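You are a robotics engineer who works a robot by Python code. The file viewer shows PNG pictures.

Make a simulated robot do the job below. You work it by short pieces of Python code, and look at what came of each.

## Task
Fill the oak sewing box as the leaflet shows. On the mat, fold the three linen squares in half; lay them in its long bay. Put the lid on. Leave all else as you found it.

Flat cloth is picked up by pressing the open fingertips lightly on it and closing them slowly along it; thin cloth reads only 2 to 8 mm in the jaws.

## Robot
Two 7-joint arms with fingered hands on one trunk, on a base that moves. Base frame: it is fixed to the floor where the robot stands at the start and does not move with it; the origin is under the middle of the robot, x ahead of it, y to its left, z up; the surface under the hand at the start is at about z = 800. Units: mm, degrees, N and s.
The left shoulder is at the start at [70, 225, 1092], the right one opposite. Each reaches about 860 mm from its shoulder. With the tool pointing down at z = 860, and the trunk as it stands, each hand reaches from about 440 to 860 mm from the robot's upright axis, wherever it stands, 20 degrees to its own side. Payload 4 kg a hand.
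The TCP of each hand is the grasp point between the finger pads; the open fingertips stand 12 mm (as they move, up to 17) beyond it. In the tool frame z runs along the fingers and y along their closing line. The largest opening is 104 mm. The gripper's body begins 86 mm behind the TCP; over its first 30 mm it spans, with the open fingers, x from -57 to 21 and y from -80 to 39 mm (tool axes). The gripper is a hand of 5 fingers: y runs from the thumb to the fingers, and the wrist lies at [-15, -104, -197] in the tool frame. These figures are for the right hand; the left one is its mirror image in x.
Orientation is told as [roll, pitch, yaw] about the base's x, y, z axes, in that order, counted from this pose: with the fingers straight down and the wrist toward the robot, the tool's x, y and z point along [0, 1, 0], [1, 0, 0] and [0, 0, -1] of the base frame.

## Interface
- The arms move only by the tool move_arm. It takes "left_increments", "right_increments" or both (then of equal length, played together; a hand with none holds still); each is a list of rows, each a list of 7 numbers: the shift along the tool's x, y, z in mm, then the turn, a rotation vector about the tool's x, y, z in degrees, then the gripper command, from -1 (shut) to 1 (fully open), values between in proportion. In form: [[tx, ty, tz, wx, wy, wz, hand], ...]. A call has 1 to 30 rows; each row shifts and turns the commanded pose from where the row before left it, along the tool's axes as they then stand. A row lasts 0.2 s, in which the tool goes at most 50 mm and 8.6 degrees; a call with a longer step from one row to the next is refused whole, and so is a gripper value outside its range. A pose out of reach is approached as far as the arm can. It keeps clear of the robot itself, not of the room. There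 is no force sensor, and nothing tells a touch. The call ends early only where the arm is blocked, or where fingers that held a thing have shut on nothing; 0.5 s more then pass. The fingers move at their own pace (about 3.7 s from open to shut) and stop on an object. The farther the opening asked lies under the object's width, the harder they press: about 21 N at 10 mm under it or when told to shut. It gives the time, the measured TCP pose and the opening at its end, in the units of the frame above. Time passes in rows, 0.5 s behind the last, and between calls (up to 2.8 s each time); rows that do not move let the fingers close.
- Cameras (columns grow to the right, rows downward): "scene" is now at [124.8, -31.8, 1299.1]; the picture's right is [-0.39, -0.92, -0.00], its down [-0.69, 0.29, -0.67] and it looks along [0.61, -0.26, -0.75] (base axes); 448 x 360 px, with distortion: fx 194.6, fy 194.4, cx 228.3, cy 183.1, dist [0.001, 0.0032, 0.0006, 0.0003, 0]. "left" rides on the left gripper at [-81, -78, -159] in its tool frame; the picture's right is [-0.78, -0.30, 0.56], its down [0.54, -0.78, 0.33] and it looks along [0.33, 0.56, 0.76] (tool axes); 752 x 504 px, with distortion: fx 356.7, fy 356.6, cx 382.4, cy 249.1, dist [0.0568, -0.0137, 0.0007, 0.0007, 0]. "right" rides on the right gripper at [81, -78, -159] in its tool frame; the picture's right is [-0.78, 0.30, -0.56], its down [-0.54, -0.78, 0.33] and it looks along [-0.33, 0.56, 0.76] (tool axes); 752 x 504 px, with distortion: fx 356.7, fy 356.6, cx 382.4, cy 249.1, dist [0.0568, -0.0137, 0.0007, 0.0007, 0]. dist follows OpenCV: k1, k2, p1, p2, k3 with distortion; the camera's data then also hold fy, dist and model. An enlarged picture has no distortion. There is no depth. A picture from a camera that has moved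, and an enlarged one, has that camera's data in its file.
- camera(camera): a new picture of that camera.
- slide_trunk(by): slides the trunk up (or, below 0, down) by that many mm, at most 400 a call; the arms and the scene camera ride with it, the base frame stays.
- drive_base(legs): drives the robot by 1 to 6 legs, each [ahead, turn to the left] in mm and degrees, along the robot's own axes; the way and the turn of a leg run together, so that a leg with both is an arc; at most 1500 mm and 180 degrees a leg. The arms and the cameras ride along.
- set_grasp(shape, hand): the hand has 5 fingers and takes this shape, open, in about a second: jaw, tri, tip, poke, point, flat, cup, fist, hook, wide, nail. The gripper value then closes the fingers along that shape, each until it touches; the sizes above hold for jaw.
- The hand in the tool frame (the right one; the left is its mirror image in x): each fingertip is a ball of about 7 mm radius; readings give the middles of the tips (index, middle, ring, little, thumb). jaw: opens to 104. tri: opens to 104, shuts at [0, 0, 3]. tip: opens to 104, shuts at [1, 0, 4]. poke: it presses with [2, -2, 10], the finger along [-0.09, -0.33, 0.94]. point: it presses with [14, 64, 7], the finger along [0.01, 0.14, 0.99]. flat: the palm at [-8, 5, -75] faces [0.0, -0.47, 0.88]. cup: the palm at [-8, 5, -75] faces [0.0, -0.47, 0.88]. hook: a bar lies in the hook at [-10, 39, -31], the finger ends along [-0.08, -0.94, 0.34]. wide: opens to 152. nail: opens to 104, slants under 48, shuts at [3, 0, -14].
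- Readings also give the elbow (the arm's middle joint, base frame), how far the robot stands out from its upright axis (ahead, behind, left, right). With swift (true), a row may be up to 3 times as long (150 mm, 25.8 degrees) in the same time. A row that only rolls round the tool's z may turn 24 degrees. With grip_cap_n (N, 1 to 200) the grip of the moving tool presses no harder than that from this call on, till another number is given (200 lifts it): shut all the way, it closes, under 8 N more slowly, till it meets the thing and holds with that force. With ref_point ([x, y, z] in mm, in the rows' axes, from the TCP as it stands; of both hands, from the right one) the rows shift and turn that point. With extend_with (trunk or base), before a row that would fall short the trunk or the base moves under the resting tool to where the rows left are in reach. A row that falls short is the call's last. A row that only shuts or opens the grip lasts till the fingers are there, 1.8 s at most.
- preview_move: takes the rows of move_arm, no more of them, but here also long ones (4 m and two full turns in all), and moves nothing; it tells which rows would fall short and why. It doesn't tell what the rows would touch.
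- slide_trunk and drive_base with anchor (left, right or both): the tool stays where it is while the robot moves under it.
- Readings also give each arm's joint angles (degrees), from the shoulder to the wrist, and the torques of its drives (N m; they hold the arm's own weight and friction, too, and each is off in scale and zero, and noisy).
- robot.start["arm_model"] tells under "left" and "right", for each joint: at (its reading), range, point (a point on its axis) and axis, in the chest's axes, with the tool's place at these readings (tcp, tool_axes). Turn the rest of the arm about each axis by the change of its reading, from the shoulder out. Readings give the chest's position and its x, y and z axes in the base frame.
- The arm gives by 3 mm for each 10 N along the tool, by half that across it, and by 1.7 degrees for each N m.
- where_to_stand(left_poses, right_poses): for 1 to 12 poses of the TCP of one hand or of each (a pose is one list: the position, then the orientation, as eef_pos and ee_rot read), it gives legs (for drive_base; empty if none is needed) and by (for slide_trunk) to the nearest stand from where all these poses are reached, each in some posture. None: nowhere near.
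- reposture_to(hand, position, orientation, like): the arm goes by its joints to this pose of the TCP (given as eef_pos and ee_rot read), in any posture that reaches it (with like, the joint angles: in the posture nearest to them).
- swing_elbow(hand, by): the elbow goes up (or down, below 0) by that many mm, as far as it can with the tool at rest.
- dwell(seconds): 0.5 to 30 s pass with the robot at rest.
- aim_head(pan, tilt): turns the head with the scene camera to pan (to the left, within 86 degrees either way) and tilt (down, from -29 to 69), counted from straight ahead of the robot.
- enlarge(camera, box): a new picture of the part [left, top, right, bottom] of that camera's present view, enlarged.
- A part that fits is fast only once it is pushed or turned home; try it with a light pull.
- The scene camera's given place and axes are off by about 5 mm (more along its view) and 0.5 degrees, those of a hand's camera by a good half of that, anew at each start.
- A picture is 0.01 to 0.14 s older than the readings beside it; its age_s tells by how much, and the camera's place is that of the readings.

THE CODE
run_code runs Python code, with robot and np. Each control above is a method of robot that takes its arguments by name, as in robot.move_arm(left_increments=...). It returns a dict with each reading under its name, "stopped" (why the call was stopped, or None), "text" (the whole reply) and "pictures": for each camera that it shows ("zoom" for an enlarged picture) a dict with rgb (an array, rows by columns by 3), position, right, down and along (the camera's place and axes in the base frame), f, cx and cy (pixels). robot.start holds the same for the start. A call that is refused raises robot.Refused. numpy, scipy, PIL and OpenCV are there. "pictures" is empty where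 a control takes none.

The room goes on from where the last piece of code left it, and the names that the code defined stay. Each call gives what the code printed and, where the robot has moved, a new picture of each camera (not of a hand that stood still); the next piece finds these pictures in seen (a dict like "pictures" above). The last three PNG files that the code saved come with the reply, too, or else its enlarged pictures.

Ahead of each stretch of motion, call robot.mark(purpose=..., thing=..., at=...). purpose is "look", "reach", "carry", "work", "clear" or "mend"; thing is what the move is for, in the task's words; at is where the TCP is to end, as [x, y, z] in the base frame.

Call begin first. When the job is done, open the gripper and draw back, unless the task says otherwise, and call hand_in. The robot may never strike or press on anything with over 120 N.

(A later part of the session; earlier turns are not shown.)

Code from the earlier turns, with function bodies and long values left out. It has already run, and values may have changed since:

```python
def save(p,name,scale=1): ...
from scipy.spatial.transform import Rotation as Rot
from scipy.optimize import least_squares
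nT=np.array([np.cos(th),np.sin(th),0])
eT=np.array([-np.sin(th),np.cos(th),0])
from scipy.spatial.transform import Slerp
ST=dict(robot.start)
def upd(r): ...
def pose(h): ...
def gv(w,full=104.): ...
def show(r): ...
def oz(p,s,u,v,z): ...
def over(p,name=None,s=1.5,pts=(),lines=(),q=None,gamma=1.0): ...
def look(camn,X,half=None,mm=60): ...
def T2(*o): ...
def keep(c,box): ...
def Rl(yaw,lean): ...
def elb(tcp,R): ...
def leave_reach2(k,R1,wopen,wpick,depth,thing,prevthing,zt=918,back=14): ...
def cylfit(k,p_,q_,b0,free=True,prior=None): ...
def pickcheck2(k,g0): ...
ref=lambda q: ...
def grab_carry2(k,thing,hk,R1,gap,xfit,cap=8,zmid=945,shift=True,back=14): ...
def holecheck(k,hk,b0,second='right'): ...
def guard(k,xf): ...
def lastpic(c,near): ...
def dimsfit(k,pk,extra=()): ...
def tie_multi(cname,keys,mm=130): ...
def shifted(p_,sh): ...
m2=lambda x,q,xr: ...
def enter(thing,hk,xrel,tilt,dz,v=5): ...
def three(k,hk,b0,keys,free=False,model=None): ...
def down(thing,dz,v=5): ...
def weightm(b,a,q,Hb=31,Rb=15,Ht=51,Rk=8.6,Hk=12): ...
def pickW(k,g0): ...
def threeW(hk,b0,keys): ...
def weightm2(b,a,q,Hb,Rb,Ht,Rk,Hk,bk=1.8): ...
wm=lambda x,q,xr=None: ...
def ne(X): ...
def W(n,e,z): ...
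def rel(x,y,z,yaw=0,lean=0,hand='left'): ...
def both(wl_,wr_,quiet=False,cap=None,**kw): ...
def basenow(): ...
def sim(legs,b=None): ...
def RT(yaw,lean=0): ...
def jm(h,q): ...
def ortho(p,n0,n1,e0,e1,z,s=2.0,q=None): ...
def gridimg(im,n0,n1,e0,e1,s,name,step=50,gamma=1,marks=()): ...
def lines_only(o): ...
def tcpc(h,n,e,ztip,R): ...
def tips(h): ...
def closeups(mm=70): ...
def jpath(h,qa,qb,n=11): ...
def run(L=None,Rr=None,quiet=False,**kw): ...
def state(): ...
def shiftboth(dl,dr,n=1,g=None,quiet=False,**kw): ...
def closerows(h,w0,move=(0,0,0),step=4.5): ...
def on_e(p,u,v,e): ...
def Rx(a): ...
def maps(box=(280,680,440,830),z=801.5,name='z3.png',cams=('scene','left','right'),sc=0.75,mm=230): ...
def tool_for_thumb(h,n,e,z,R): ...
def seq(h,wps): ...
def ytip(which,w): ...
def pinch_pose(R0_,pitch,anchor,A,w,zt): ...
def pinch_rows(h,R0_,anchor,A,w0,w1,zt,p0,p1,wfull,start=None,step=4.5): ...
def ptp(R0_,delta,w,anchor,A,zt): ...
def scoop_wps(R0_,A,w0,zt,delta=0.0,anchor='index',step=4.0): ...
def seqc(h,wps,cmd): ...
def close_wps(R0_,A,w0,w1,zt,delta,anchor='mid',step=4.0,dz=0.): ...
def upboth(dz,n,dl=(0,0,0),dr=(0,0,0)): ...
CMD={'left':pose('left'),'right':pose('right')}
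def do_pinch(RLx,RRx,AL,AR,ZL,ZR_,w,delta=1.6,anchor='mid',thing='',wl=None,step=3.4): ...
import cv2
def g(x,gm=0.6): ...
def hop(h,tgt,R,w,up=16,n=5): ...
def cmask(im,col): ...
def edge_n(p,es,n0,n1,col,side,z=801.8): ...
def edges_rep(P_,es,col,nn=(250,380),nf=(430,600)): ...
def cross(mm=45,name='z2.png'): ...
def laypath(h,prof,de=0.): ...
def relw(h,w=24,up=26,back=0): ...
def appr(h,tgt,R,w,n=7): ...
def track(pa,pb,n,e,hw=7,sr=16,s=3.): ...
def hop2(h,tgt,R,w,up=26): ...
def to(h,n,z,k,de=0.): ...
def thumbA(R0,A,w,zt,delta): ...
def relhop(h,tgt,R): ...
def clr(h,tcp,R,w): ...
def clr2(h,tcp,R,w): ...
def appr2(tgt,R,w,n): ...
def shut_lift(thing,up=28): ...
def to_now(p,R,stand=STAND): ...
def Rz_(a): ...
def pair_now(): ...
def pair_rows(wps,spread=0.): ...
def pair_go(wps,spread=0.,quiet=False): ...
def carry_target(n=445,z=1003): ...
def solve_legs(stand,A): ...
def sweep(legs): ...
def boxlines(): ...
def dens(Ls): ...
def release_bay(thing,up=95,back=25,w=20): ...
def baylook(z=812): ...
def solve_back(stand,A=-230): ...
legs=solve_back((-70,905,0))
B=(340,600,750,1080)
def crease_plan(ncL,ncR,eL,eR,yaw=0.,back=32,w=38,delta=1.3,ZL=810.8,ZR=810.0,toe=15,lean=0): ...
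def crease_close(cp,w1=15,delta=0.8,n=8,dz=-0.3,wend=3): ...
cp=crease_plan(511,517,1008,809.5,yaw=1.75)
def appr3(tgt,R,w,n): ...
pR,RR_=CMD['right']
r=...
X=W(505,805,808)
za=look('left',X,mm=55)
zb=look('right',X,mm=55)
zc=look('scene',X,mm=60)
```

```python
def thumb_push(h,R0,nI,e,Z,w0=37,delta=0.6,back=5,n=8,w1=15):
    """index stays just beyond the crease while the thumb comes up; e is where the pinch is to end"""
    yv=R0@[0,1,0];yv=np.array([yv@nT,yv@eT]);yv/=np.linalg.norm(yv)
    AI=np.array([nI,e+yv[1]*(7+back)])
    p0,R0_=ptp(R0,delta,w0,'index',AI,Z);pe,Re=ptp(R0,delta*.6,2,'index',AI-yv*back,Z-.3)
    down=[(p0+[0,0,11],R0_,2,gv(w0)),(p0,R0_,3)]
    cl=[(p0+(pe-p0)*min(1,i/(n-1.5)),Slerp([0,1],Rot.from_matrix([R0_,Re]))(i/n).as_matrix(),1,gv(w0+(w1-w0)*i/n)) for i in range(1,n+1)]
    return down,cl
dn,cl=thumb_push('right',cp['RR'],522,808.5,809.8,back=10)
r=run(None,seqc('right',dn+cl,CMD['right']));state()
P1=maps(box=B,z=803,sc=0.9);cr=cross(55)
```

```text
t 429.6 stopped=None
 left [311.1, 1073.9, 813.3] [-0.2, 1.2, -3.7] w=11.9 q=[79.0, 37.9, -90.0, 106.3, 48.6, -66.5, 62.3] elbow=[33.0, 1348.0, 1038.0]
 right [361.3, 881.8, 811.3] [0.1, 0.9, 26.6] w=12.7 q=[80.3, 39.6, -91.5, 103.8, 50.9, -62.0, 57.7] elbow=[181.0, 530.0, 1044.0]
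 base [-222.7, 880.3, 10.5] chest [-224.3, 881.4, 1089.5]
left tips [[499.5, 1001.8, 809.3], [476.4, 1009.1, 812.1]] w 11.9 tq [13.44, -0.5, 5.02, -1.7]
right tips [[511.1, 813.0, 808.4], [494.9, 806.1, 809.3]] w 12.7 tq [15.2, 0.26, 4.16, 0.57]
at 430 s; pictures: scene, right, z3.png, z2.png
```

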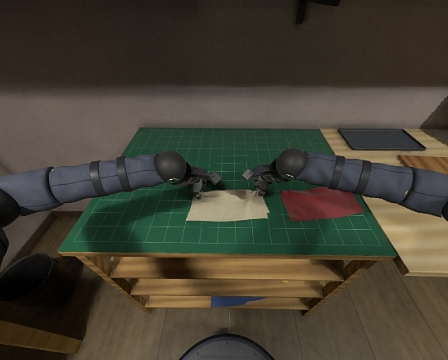

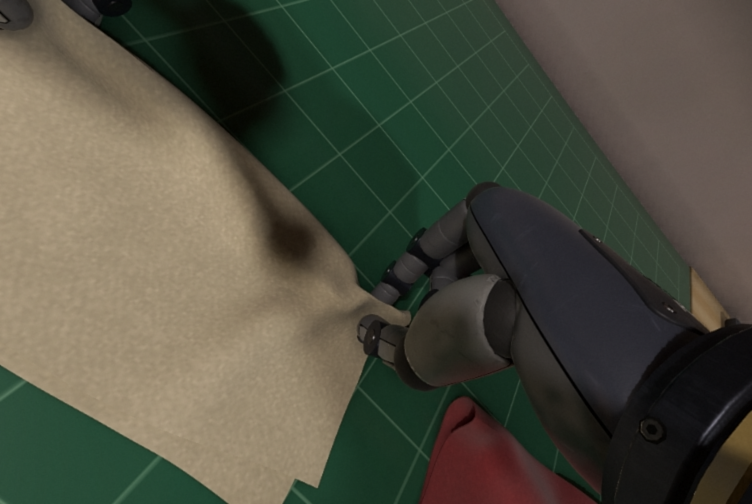

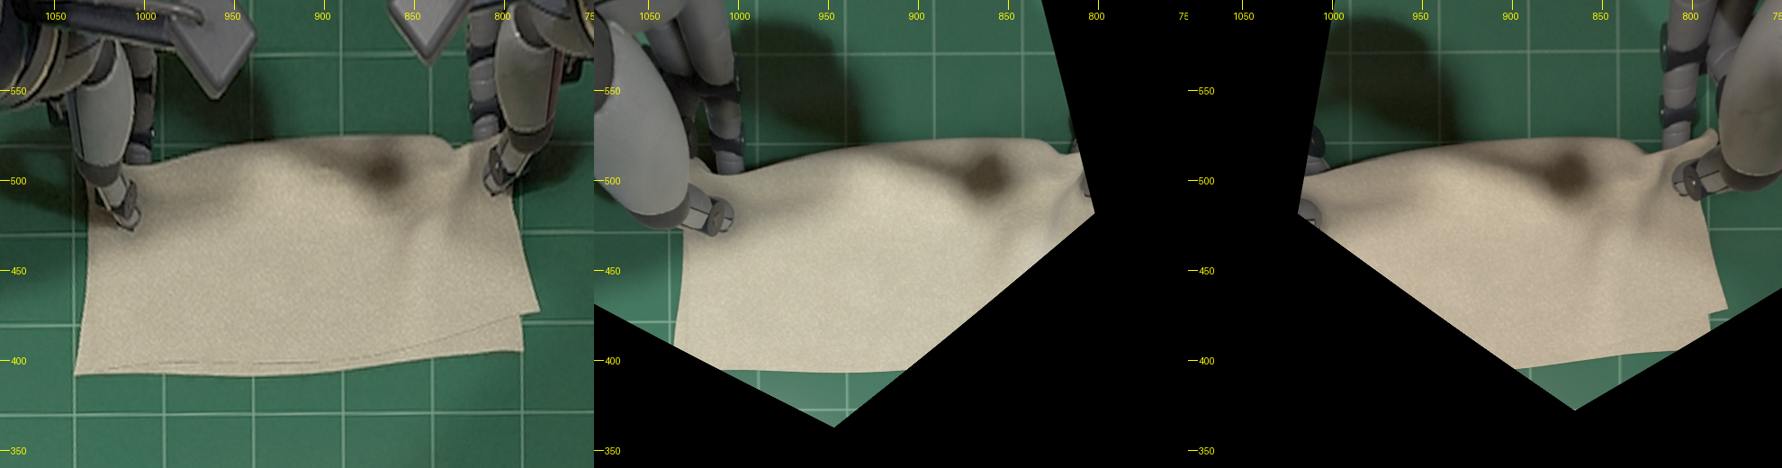

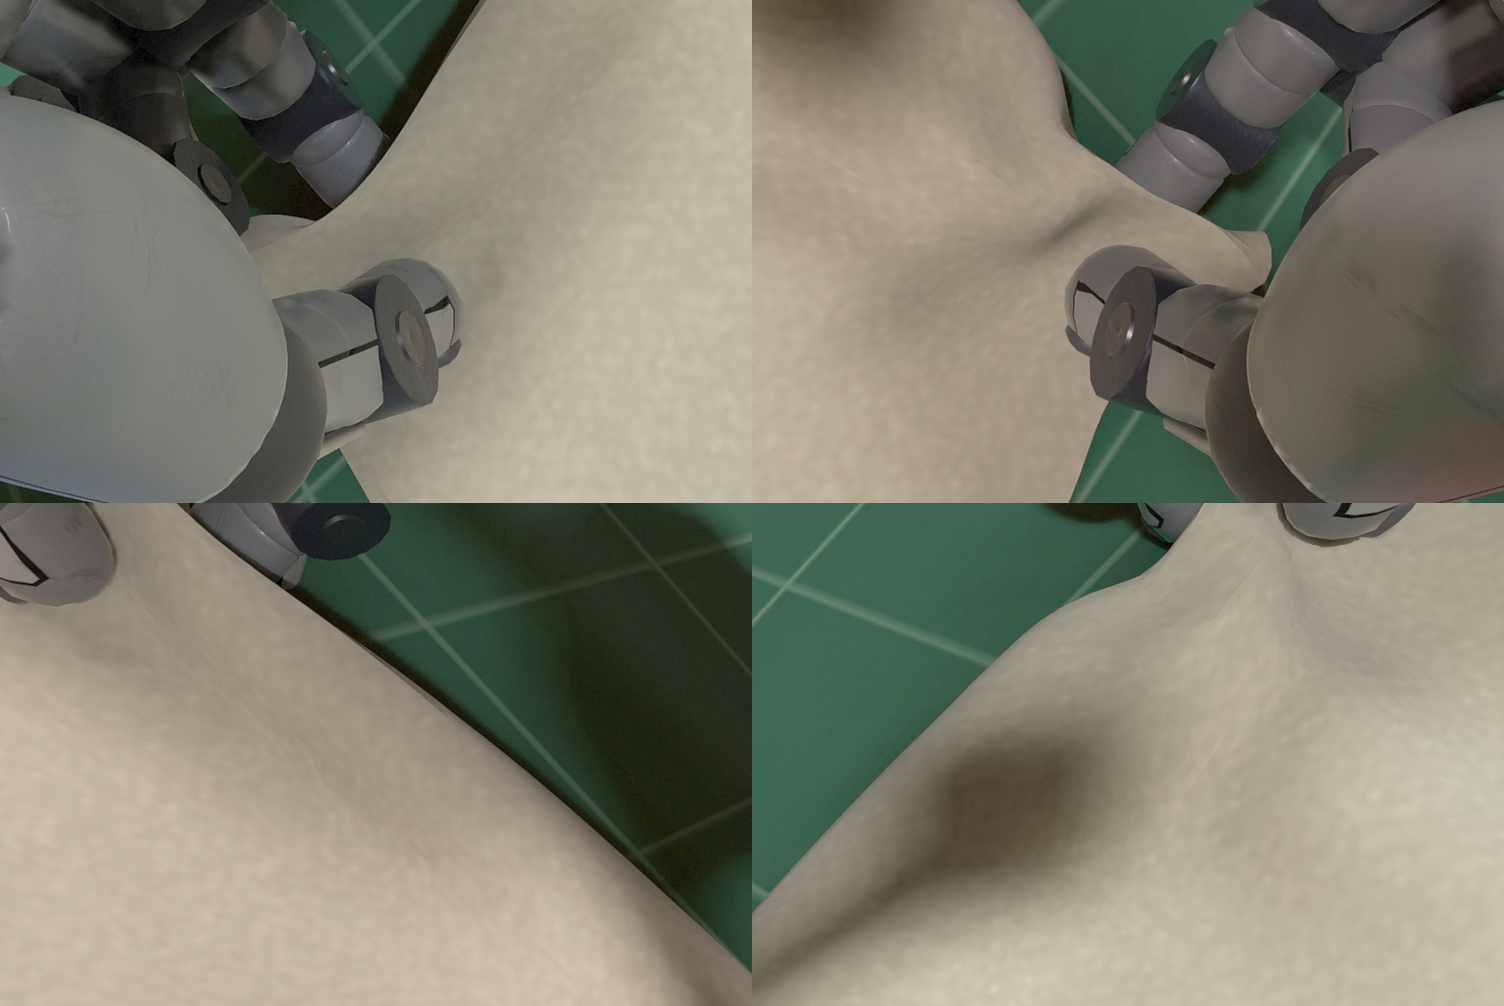

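```python
shut_lift("cream linen square to the long bay")
cr=cross(60)
print(ST['left_grip_width'],ST['right_grip_width'])
```

```text
t 432.4 stopped=None
 left [311.1, 1074.1, 838.7] [-0.2, 1.4, -3.7] w=9.7 q=[81.4, 38.2, -88.3, 107.2, 51.9, -69.0, 61.1] elbow=[34.0, 1350.0, 1049.0]
 right [361.7, 881.4, 837.8] [0.1, 0.9, 26.6] w=5.9 q=[83.6, 40.1, -91.1, 104.8, 54.3, -63.9, 57.0] elbow=[182.0, 528.0, 1059.0]
 base [-222.7, 880.3, 10.5] chest [-223.5, 881.6, 1089.4]
left tips [[496.6, 1002.5, 836.3], [483.2, 1008.0, 837.7]] w 9.7 tq [16.01, -1.27, 7.13, -1.55]
right tips [[509.4, 812.0, 834.5], [498.7, 802.9, 837.4]] w 5.9 tq [16.37, 0.1, 4.96, 0.45]
9.7 5.9
at 433 s; pictures: scene, right, left, z2.png
```

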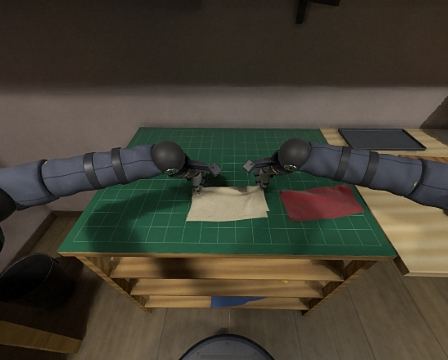

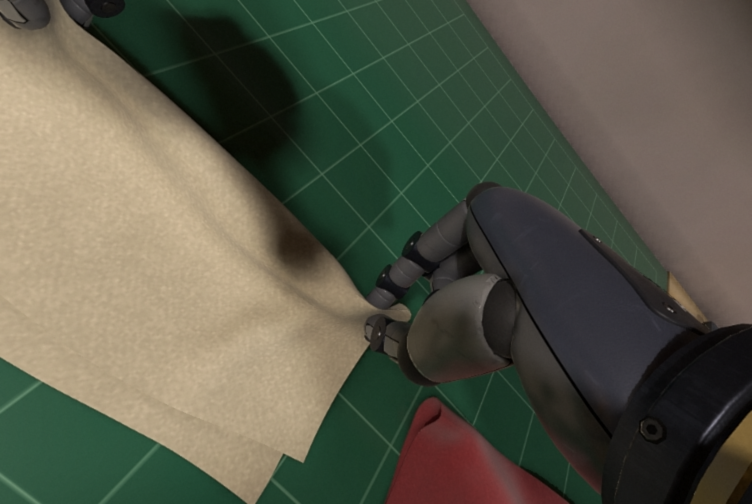

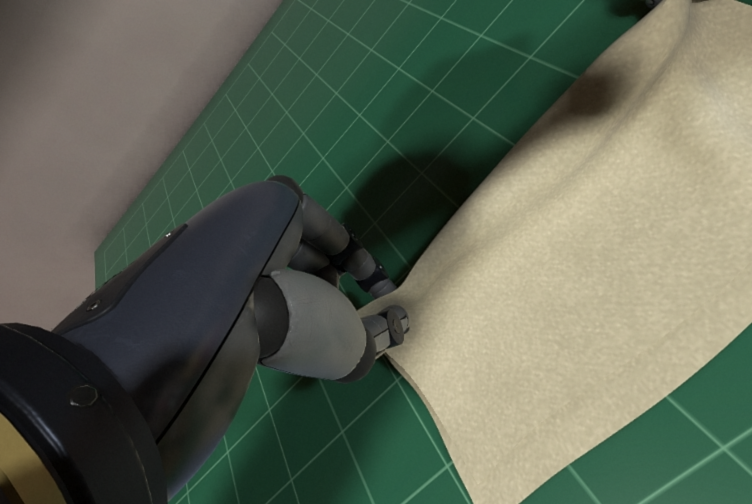

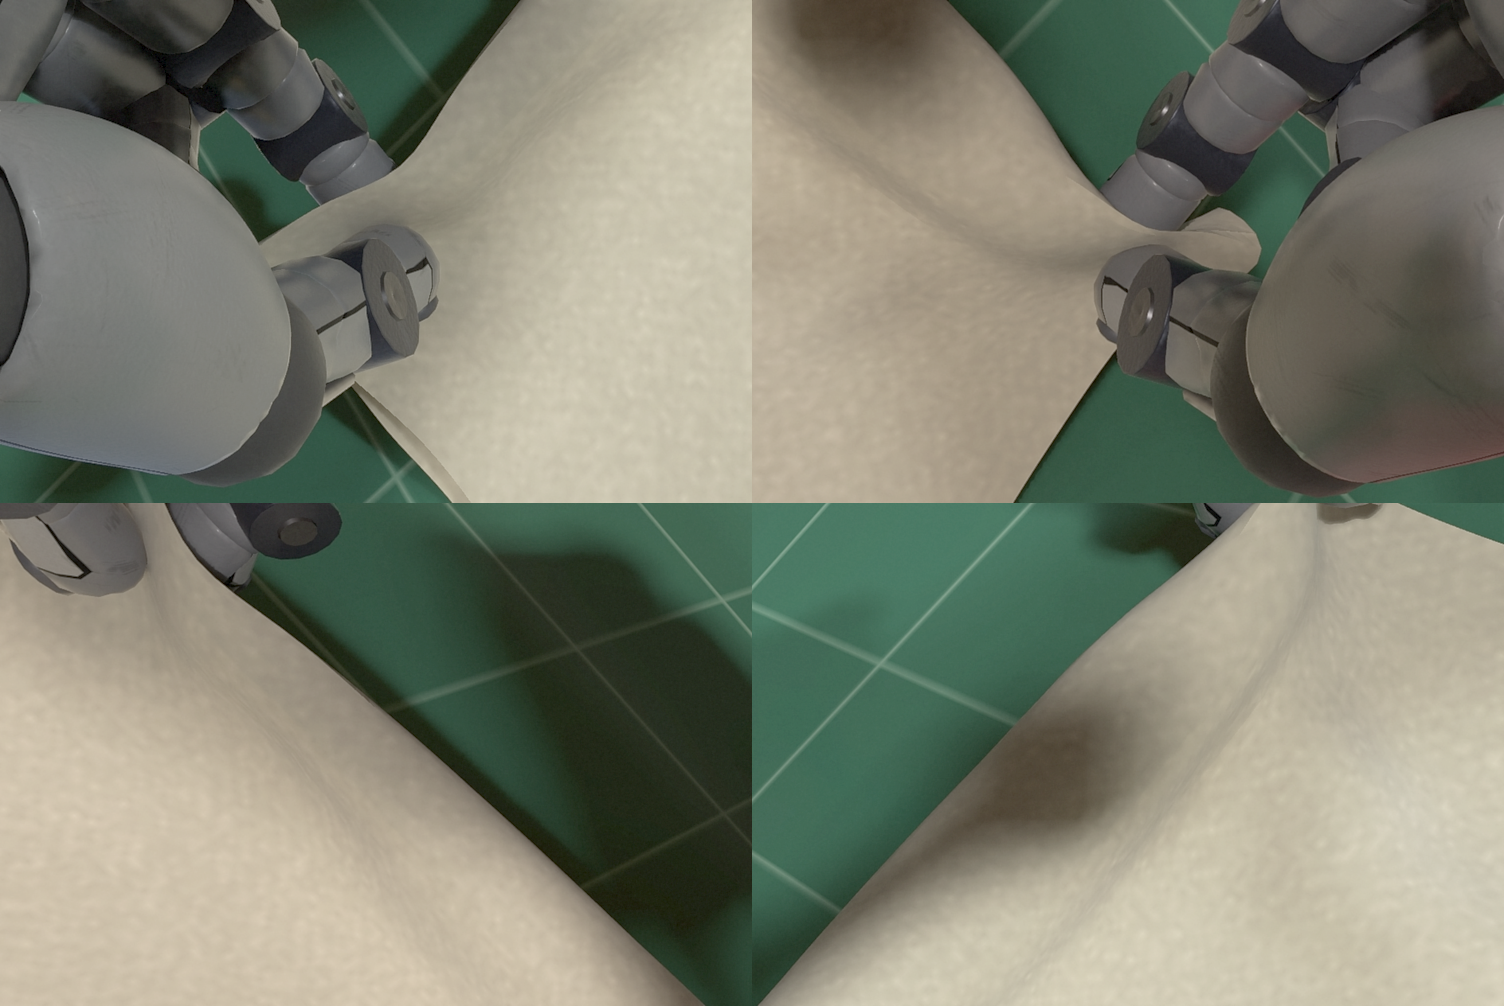

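```python
c0,y0=pair_now();cN=ne(c0);ct,yt=carry_target();print(cN,y0,ne(ct),yt)
mid=W(cN[0]-42,cN[1]-2,928)
r=pair_go([(W(cN[0]-20,cN[1],885),y0,3),(mid,y0+2,3),((mid*.6+ct*.4)*[1,1,0]+[0,0,972],y0+(yt-y0)*.4,3),(ct,yt,5)],spread=0);state()
sc=look('scene',pair_now()[0]-[0,0,60],mm=190);save(cv2.resize(g(sc,.8),None,fx=2,fy=2,interpolation=cv2.INTER_CUBIC),'z1.png',1.0)
```

```text
[496.2 907.6 838. ] 4.942092971641115 [ 476.1  866.9 1003. ] 23.86263371184591
t 436.6 stopped=None
 left [268.6, 1017.6, 1004.0] [0.1, 1.7, 15.3] w=9.7 q=[100.0, 26.1, -80.0, 110.4, 67.8, -98.9, 84.9] elbow=[75.0, 1296.0, 1145.0]
 right [378.7, 851.2, 1002.9] [-0.1, 1.2, 45.1] w=5.9 q=[96.6, 43.8, -79.1, 96.3, 84.7, -70.9, 19.8] elbow=[171.0, 509.0, 1122.0]
 base [-222.7, 880.3, 10.5] chest [-223.5, 881.5, 1089.0]
left tips [[446.0, 957.1, 1001.5], [431.4, 957.9, 1003.0]] w 9.7 tq [15.35, -1.76, 6.59, -3.38]
right tips [[519.5, 780.5, 999.6], [512.3, 768.5, 1002.6]] w 5.9 tq [15.52, -0.16, 4.77, -0.28]
at 437 s; pictures: scene, right, left, z1.png
```

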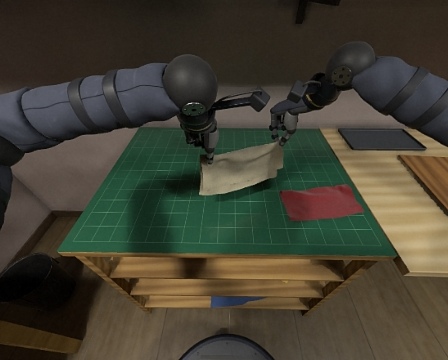

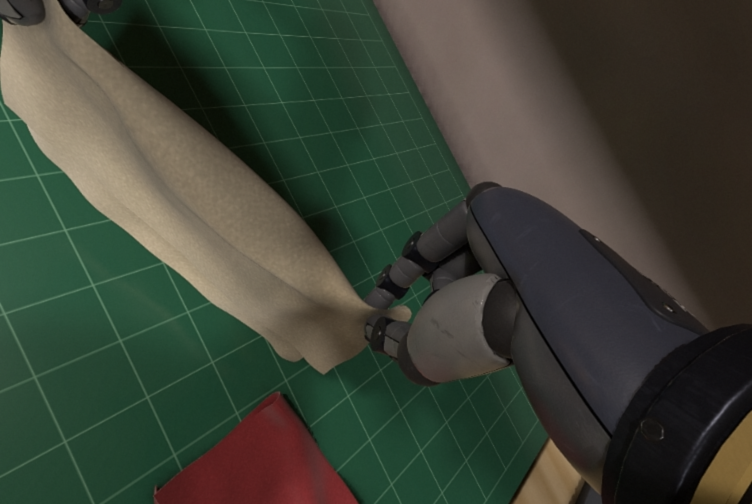

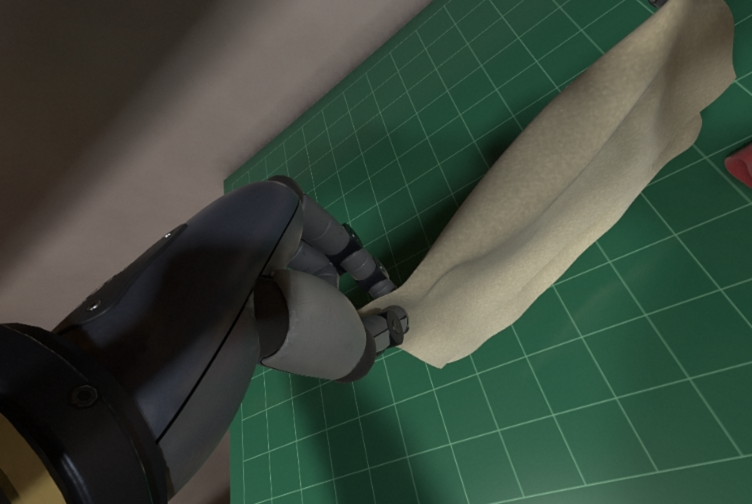

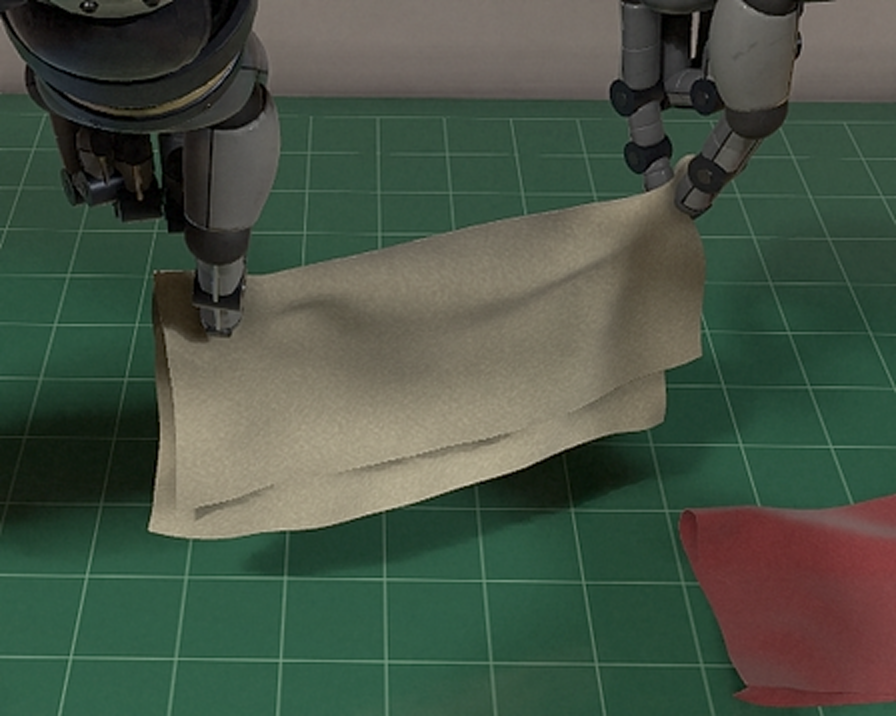

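```python
legs=solve_legs((-48,-62,-23),230);print(legs,sim(legs)[1])
r=robot.drive_base(legs=[[float(a_),float(b_)] for a_,b_ in legs]);upd(r);show(r);state()
CMD['left']=pose('left');CMD['right']=pose('right')
c0,y0=pair_now();print(ne(c0),y0,ne(np.array(basenow())*[1,1,0]),basenow()[2]-9.7,np.linalg.norm(CMD['left'][0]-CMD['right'][0]))
sc=look('scene',W(500,-328,880),mm=260);_=over(sc,'z1.png',2.2,lines=dens(boxlines()),gamma=.7)
```

```text
[[0, np.float64(-97.0)], [788, 0], [230, np.float64(73.2)]] [(-72.0, 907.0, -96.1), (-156.0, 123.0, -96.1), (-47.0, -62.0, -22.9)]
t 449.3 stopped=None
 left [462.2, -157.0, 1003.5] [-0.1, 1.7, -9.2] w=9.7 q=[99.8, 26.1, -79.9, 110.4, 67.7, -98.9, 84.9] elbow=[402.0, 177.0, 1144.0]
 right [494.3, -353.7, 1003.5] [-0.1, 1.2, 21.1] w=5.7 q=[96.4, 43.8, -78.8, 96.2, 84.9, -70.9, 19.1] elbow=[163.0, -580.0, 1121.0]
 base [-41.9, -78.0, -14.1] chest [-41.5, -76.8, 1089.0]
left tips [[437.5, -236.5, 999.6], [424.9, -230.5, 1002.5]] w 9.7 tq [15.2, -0.85, 6.31, -3.27]
right tips [[432.3, -428.2, 1000.2], [423.0, -436.4, 1003.0]] w 5.7 tq [15.46, -0.78, 4.52, -0.57]
[ 428.4 -332.3 1003.5] -0.43145144566679206 [-53.8 -68.7  -0. ] -23.575043058349266 199.3020321020335
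at 450 s; pictures: scene, right, left, z1.png
```

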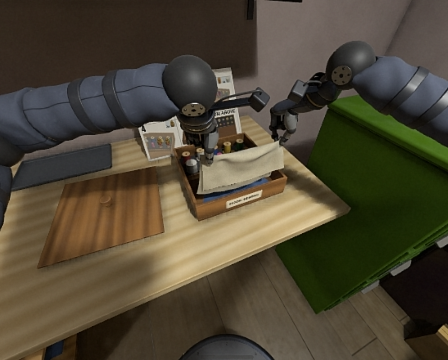

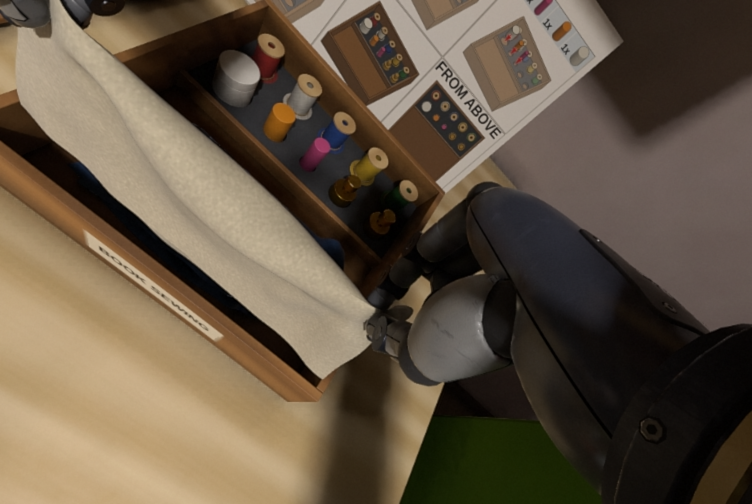

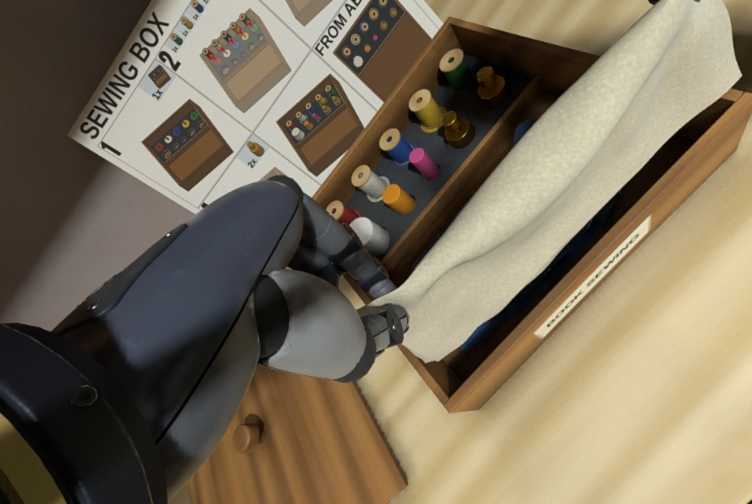

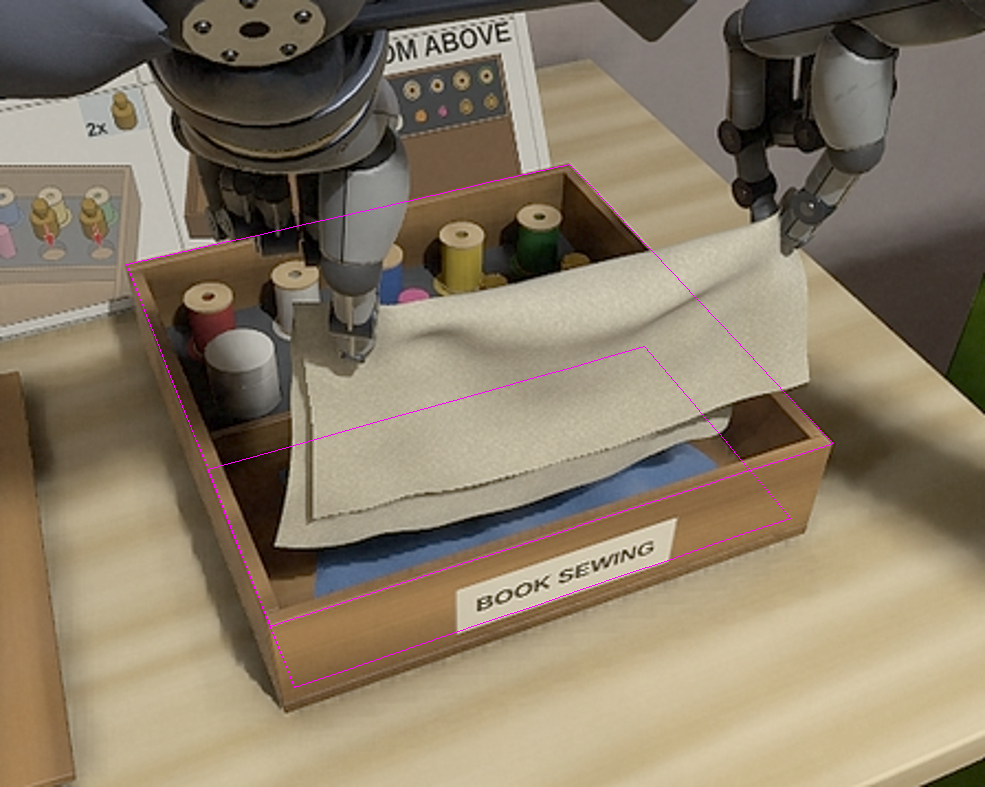

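```python
pl=keep('left',None);pr=keep('right',None)
x=T2((sc,2.2,808,381),(pl,1,740,76),(pr,1,322,378));print('near flap right corner',ne(x[0]),x[1])
x=T2((sc,2.2,276,546),(pl,1,428,362));print('far flap left corner',ne(x[0]),x[1])
for z in (880,890,900): print(z,ne(oz(sc,2.2,728,425,z)).round(0))
RL_=Rz_(-y0)@CMD['left'][1];RR_=Rz_(-y0)@CMD['right'][1]
for z in (838,845): print(z,clr2('left',W(540,-328+99.6,z),RL_,20),clr2('right',W(540,-328-99.6,z),RR_,20))
z4=look('right',pose('right')[0]-[0,0,10],mm=50);z5=look('scene',pose('right')[0]-[0,0,60],mm=90)
save(np.hstack([cv2.resize(g(z4,.7),(752,503)),cv2.resize(g(z5,.7),(630,503))]),'z1.png',1.0)
```

```text
near flap right corner [ 408.3 -454.7  919.1] [0.5, 0.4, 0.3]
far flap left corner [ 443.6 -191.1  877.7] [0.5, 0.5]
880 [ 431. -430.  880.]
890 [ 422. -423.  890.]
900 [ 413. -415.  900.]
838 ((18.8, 'J', 13), [('leftw', 7, 17), ('div', 13, 2)]) ((29.4, 'W1', 13), [('rightw', 7, 17), ('div', 12, 2)])
845 ((22.7, 'J', 13), [('leftw', 14, 17), ('div', 18, 1)]) ((32.1, 'W1', 13), [('rightw', 13, 15), ('div', 17, 1)])
at 450 s; pictures: z1.png
```

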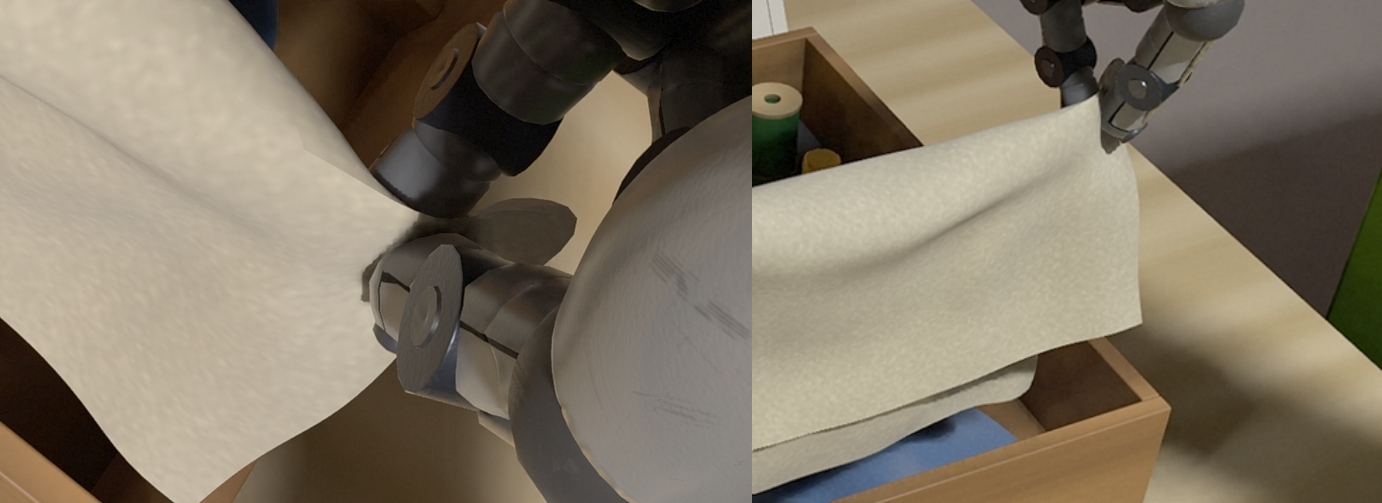

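```python
robot.mark(purpose="carry", thing="cream linen square into the long bay", at=W(543,-231,846).tolist())
E_=-331
r=pair_go([(W(444,E_,975),0,2),(W(440,E_,946),0,2),(W(445,E_,936),0,1),(W(470,E_,916),0,3),(W(528,E_+1,857),0,6),(W(543,E_+1,846),0,3)],spread=0);state()
P1=baylook(818)
```

```text
t 454.3 stopped=None
 left [573.9, -135.4, 845.6] [0.0, 1.7, -8.7] w=9.7 q=[84.2, 29.6, -89.7, 95.0, 50.7, -77.1, 75.2] elbow=[402.0, 195.0, 1059.0]
 right [607.5, -331.2, 846.1] [-0.1, 1.1, 21.6] w=5.7 q=[82.0, 26.1, -83.6, 68.0, 77.8, -54.2, 7.4] elbow=[235.0, -508.0, 1049.0]
 base [-41.9, -78.0, -14.1] chest [-41.7, -77.0, 1089.1]
left tips [[551.3, -233.9, 841.7], [538.6, -228.1, 844.6]] w 9.7 tq [17.25, -1.16, 6.91, -1.43]
right tips [[547.7, -425.1, 842.8], [538.4, -433.4, 845.6]] w 5.7 tq [18.99, 0.52, 4.29, 1.32]
at 454 s; pictures: scene, right, left, z3.png, z1.png
```

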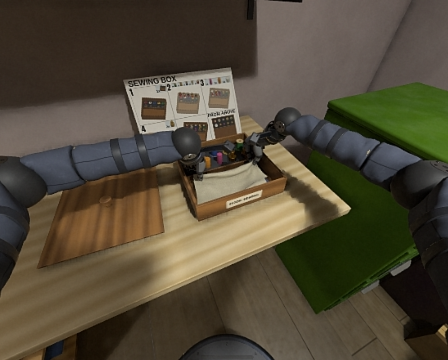

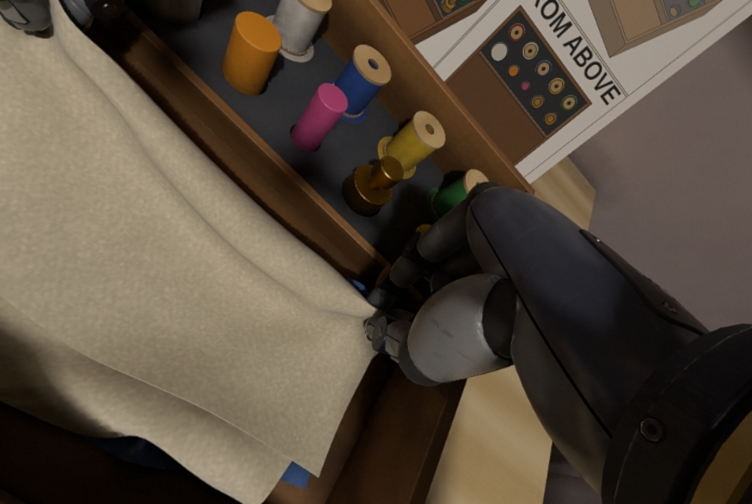

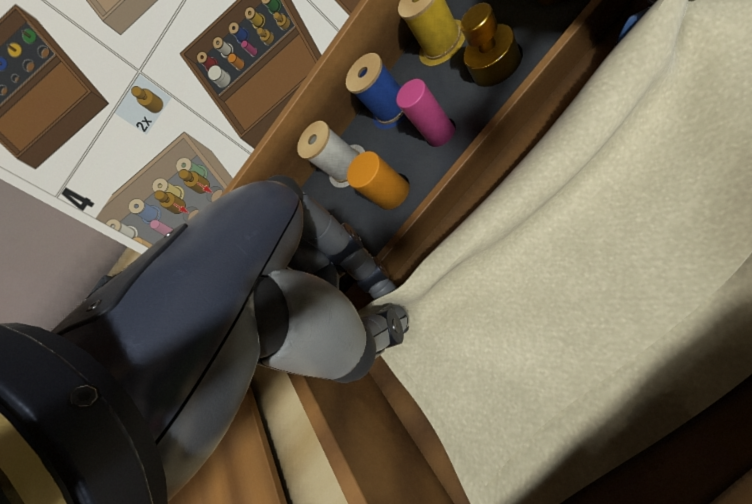

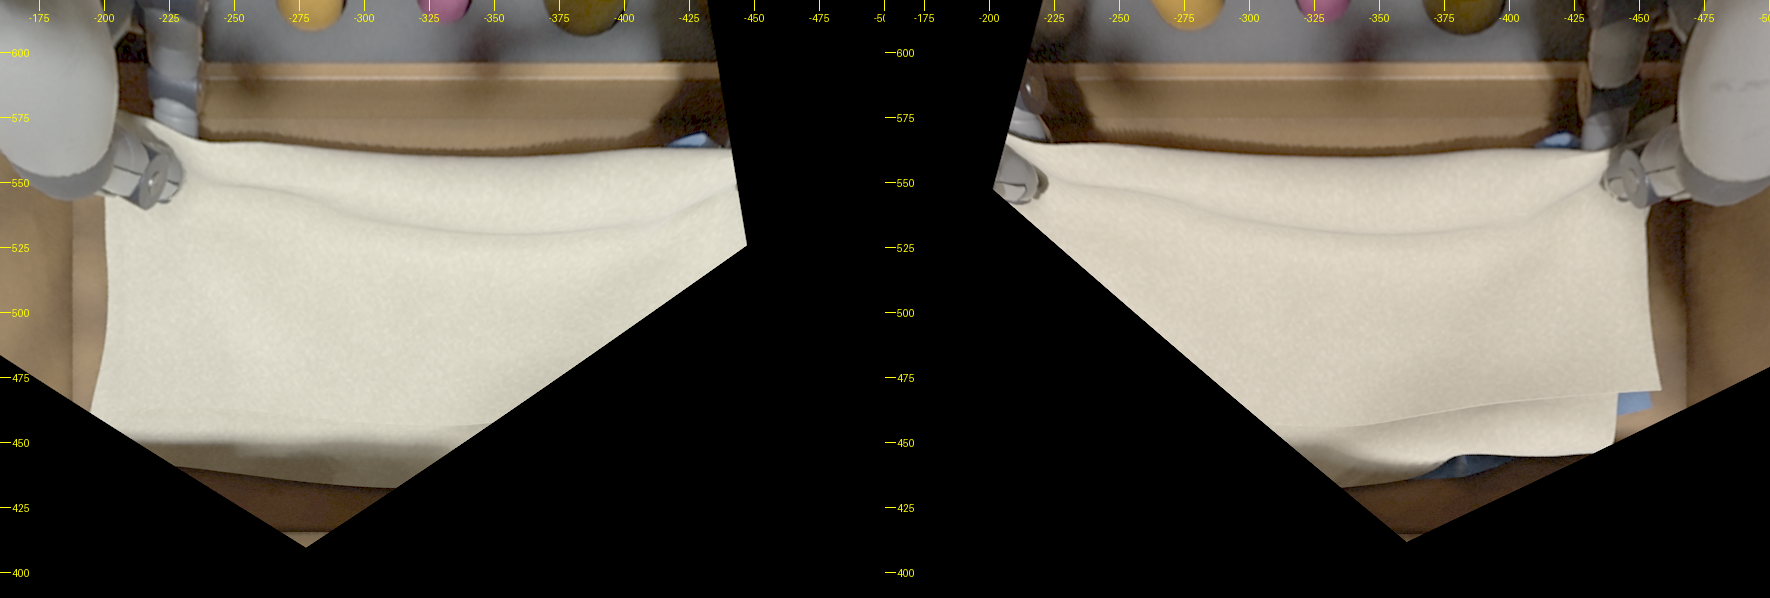

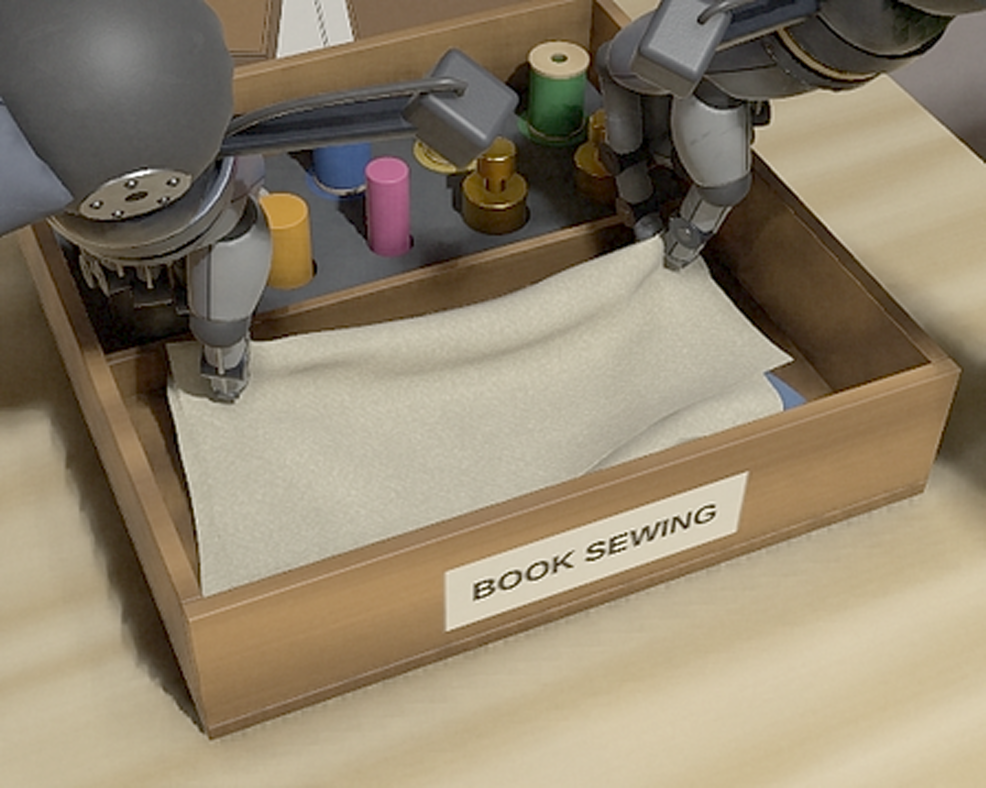

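```python
RLe=RT(-17,-7);RRe=RT(15,7);wd=22
aL,RaL=ptp(RLe,5,wd,'index',(500,-257),826.0);aR,RaR=ptp(RRe,5,wd,'index',(502,-400),826.0)
dL=-19*nT+6*eT;dR=-22*nT+10*eT
for h,p,R in(('left',aL,RaL),('left',aL+dL,RaL),('right',aR,RaR),('right',aR+dR,RaR)): print(clr2(h,p,R,wd))
print('cams',np.linalg.norm((aL+dL+RaL@[-81,-78,-165])-(aR+dR+RaR@[81,-78,-165])))
def relhop2(h,tgt,R,up=20):
    p,R0=CMD[h];return [(p,R0,1,gv(20)),(p+[0,0,3],R0,2),(p+[0,0,up]-5*nT,R0,2),(tgt+[0,0,34],R,3,gv(wd)),(tgt+[0,0,9],R,2),(tgt,R,3)]
ok=all(min([c_[1] for c_ in clr2(h,p,R,wd)[1]]+[99])>=4 for h,p,R in(('left',aL,RaL),('left',aL+dL,RaL),('right',aR,RaR),('right',aR+dR,RaR)))
if ok:
    robot.mark(purpose="work", thing="cream linen square: draw the top layer level", at=(aL+dL).tolist())
    r=run(seqc('left',relhop2('left',aL,RaL),CMD['left']),seqc('right',relhop2('right',aR,RaR),CMD['right']));state()
    if r['stopped']: raise SystemExit
    P1=baylook(816)
```

```text
((63.7, 'J', 21), [('leftw', 15, 17)])
((81.5, 'J', 21), [('leftw', 9, 17), ('near', 18, 10)])
((71.5, 'W1', 16), [('rightw', 14, 17)])
((93.0, 'W1', 21), [('rightw', 24, 17), ('near', 17, 10)])
cams 66.28760388919655
t 458.0 stopped=None
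 left [518.5, -165.8, 825.6] [-7.1, 7.9, -8.5] w=21.9 q=[80.6, 28.8, -88.1, 99.8, 53.9, -76.7, 82.7] elbow=[400.0, 191.0, 1042.0]
 right [547.1, -317.3, 826.3] [7.1, 7.7, 25.8] w=20.2 q=[79.6, 30.5, -83.0, 75.6, 84.6, -59.6, 6.7] elbow=[218.0, -528.0, 1039.0]
 base [-41.9, -78.0, -14.1] chest [-41.7, -77.0, 1089.5]
left tips [[497.2, -257.2, 819.2], [465.0, -245.1, 825.3]] w 21.9 tq [16.12, -1.34, 6.67, -0.6]
right tips [[501.1, -397.6, 820.2], [466.9, -410.0, 826.2]] w 20.2 tq [17.82, 0.6, 4.4, 0.86]
at 458 s; pictures: scene, right, left, z3.png, z1.png
```

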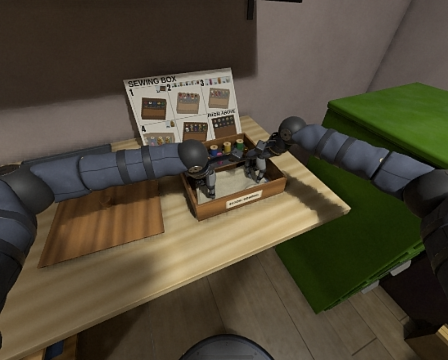

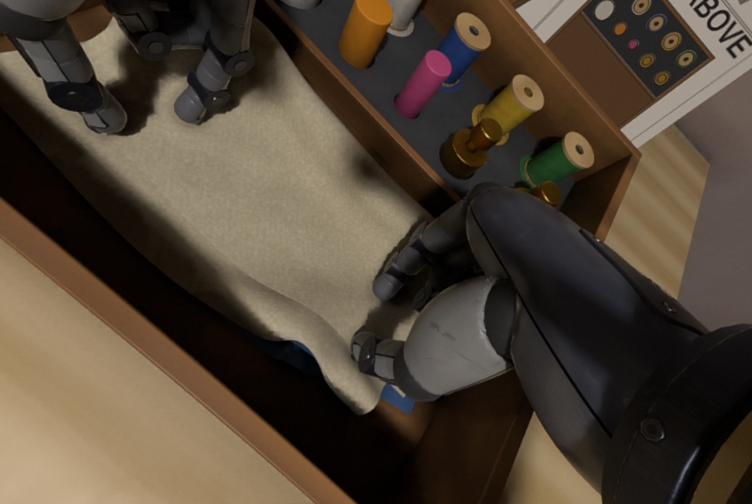

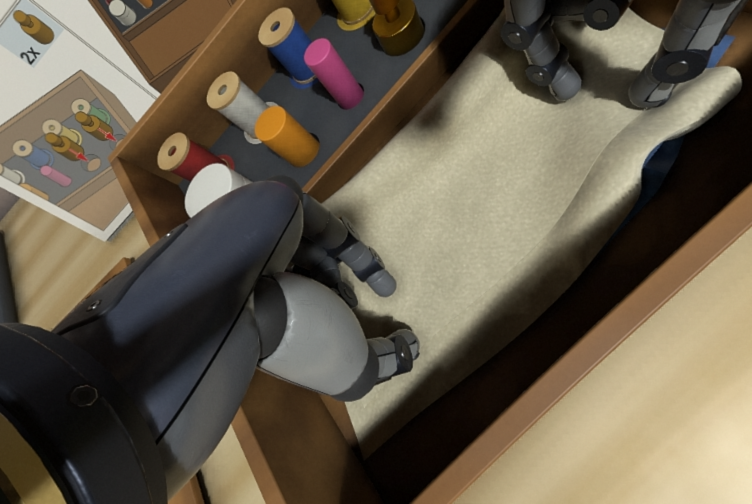

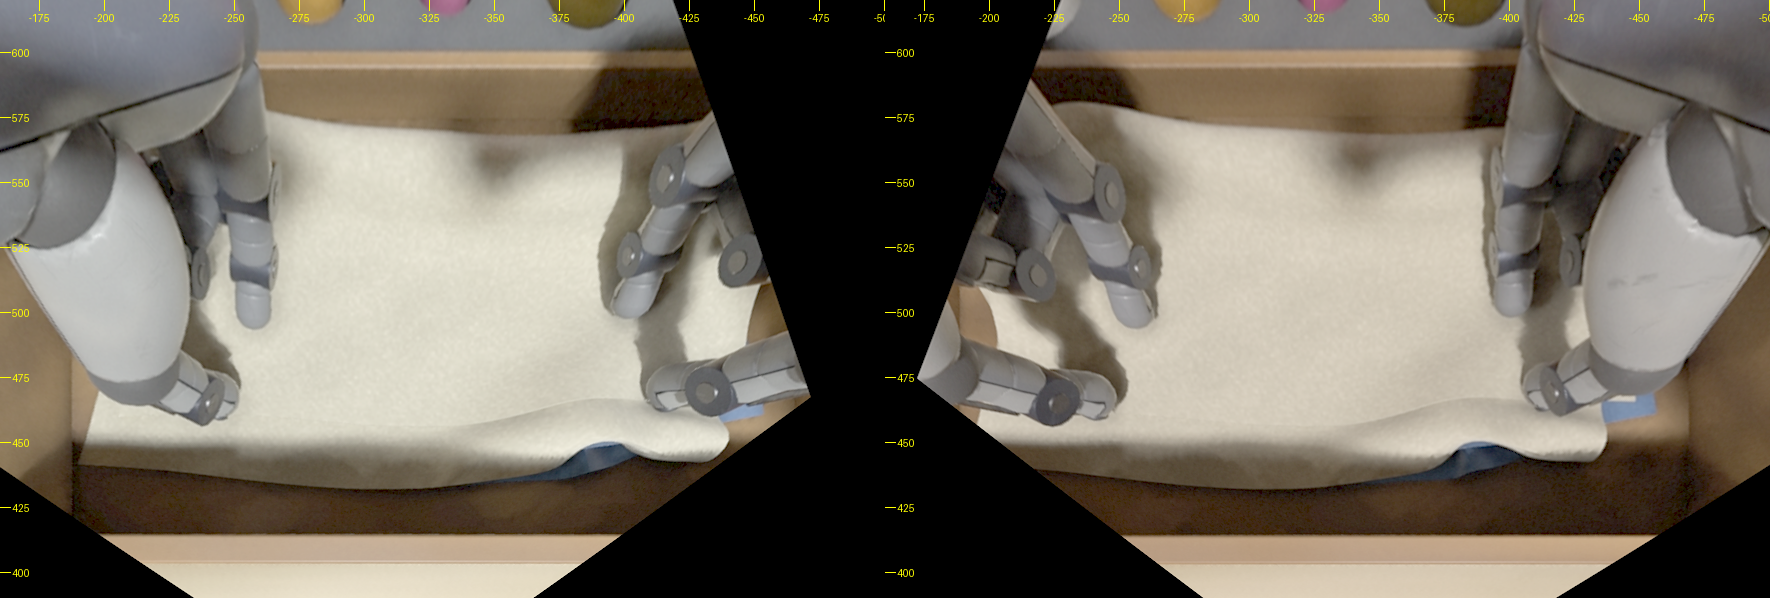

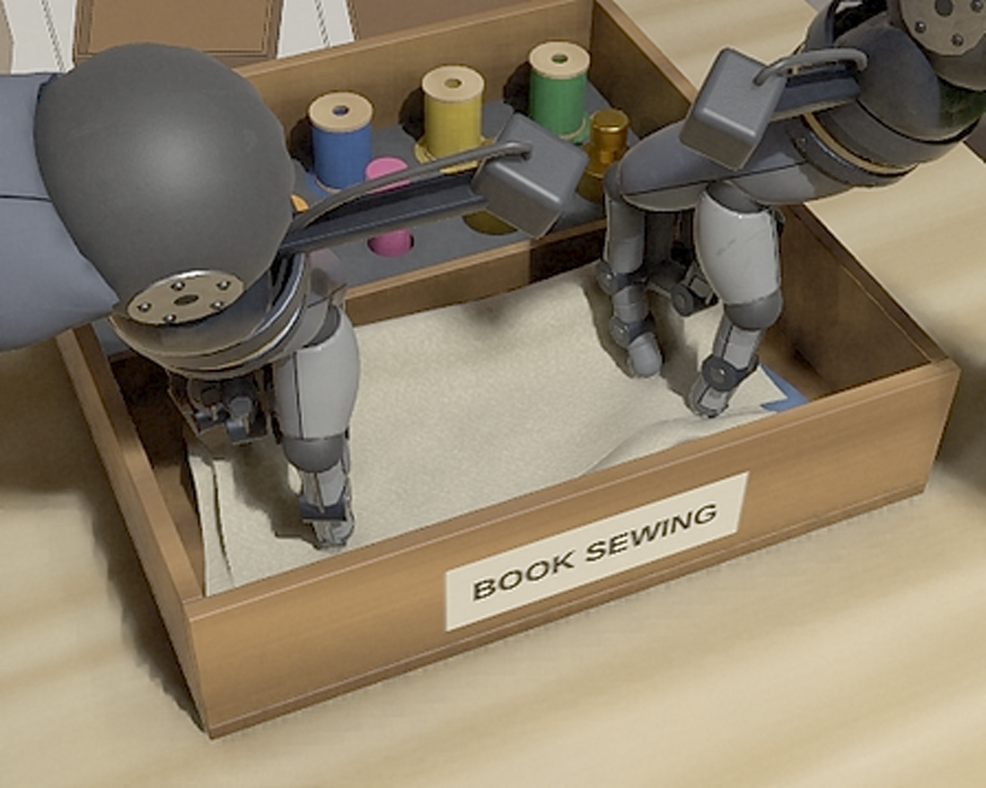

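```python
aL2=aL-[0,0,1.2];aR2=aR-[0,0,.4]
r=run(seqc('left',[(aL2,RaL,1),(aL2+dL,RaL,5)],CMD['left']),seqc('right',[(aR2,RaR,1),(aR2+dR,RaR,5)],CMD['right']));state()
def out_of_bay(thing):
    robot.mark(purpose="clear", thing=thing, at=W(450,-228,1003).tolist())
    o={}
    for h,e_,R_ in(('left',-228,RT(-15,0)),('right',-428,RT(15,0))):
        p,R=CMD[h];c_=ne(p);o[h]=seqc(h,[(p+[0,0,16],R,2),(W(c_[0],c_[1],900),R,2,gv(28)),(W(450,e_,1003),R_,4,gv(38))],CMD[h])
    r=run(o['left'],o['right']);state()
out_of_bay("cream linen square")
P1=baylook(816)
```

```text
t 459.8 stopped=None
 left [498.7, -163.7, 825.2] [-7.1, 7.8, -8.5] w=22.4 q=[80.1, 29.5, -88.2, 104.0, 52.8, -78.7, 85.6] elbow=[399.0, 196.0, 1039.0]
 right [523.8, -311.5, 825.8] [7.1, 7.7, 25.7] w=21.3 q=[79.2, 33.7, -83.4, 82.8, 82.3, -59.5, 11.5] elbow=[205.0, -541.0, 1038.0]
 base [-41.9, -78.0, -14.1] chest [-41.6, -77.1, 1089.5]
left tips [[480.6, -250.9, 818.9], [445.8, -239.7, 824.9]] w 22.4 tq [15.54, -1.16, 6.72, -1.12]
right tips [[477.6, -389.5, 820.5], [449.4, -399.9, 825.8]] w 21.3 tq [17.19, 0.19, 4.67, 0.92]
t 462.5 stopped=None
 left [481.7, -149.2, 1003.1] [0.2, 0.1, -5.3] w=37.8 q=[99.9, 26.6, -80.9, 108.8, 65.5, -99.5, 86.0] elbow=[401.0, 179.0, 1144.0]
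 right [515.4, -346.0, 1003.5] [0.2, -0.1, 24.5] w=35.1 q=[94.6, 40.7, -76.8, 91.2, 85.8, -69.8, 13.4] elbow=[178.0, -569.0, 1114.0]
 base [-41.9, -78.0, -14.1] chest [-41.4, -77.0, 1088.2]
left tips [[475.0, -234.8, 998.9], [423.3, -220.8, 1000.4]] w 37.8 tq [15.69, -1.83, 6.79, -3.29]
right tips [[475.3, -421.7, 999.5], [423.7, -435.5, 999.7]] w 35.1 tq [16.99, 0.01, 4.69, -0.15]
at 463 s; pictures: scene, right, left, z3.png, z1.png
```

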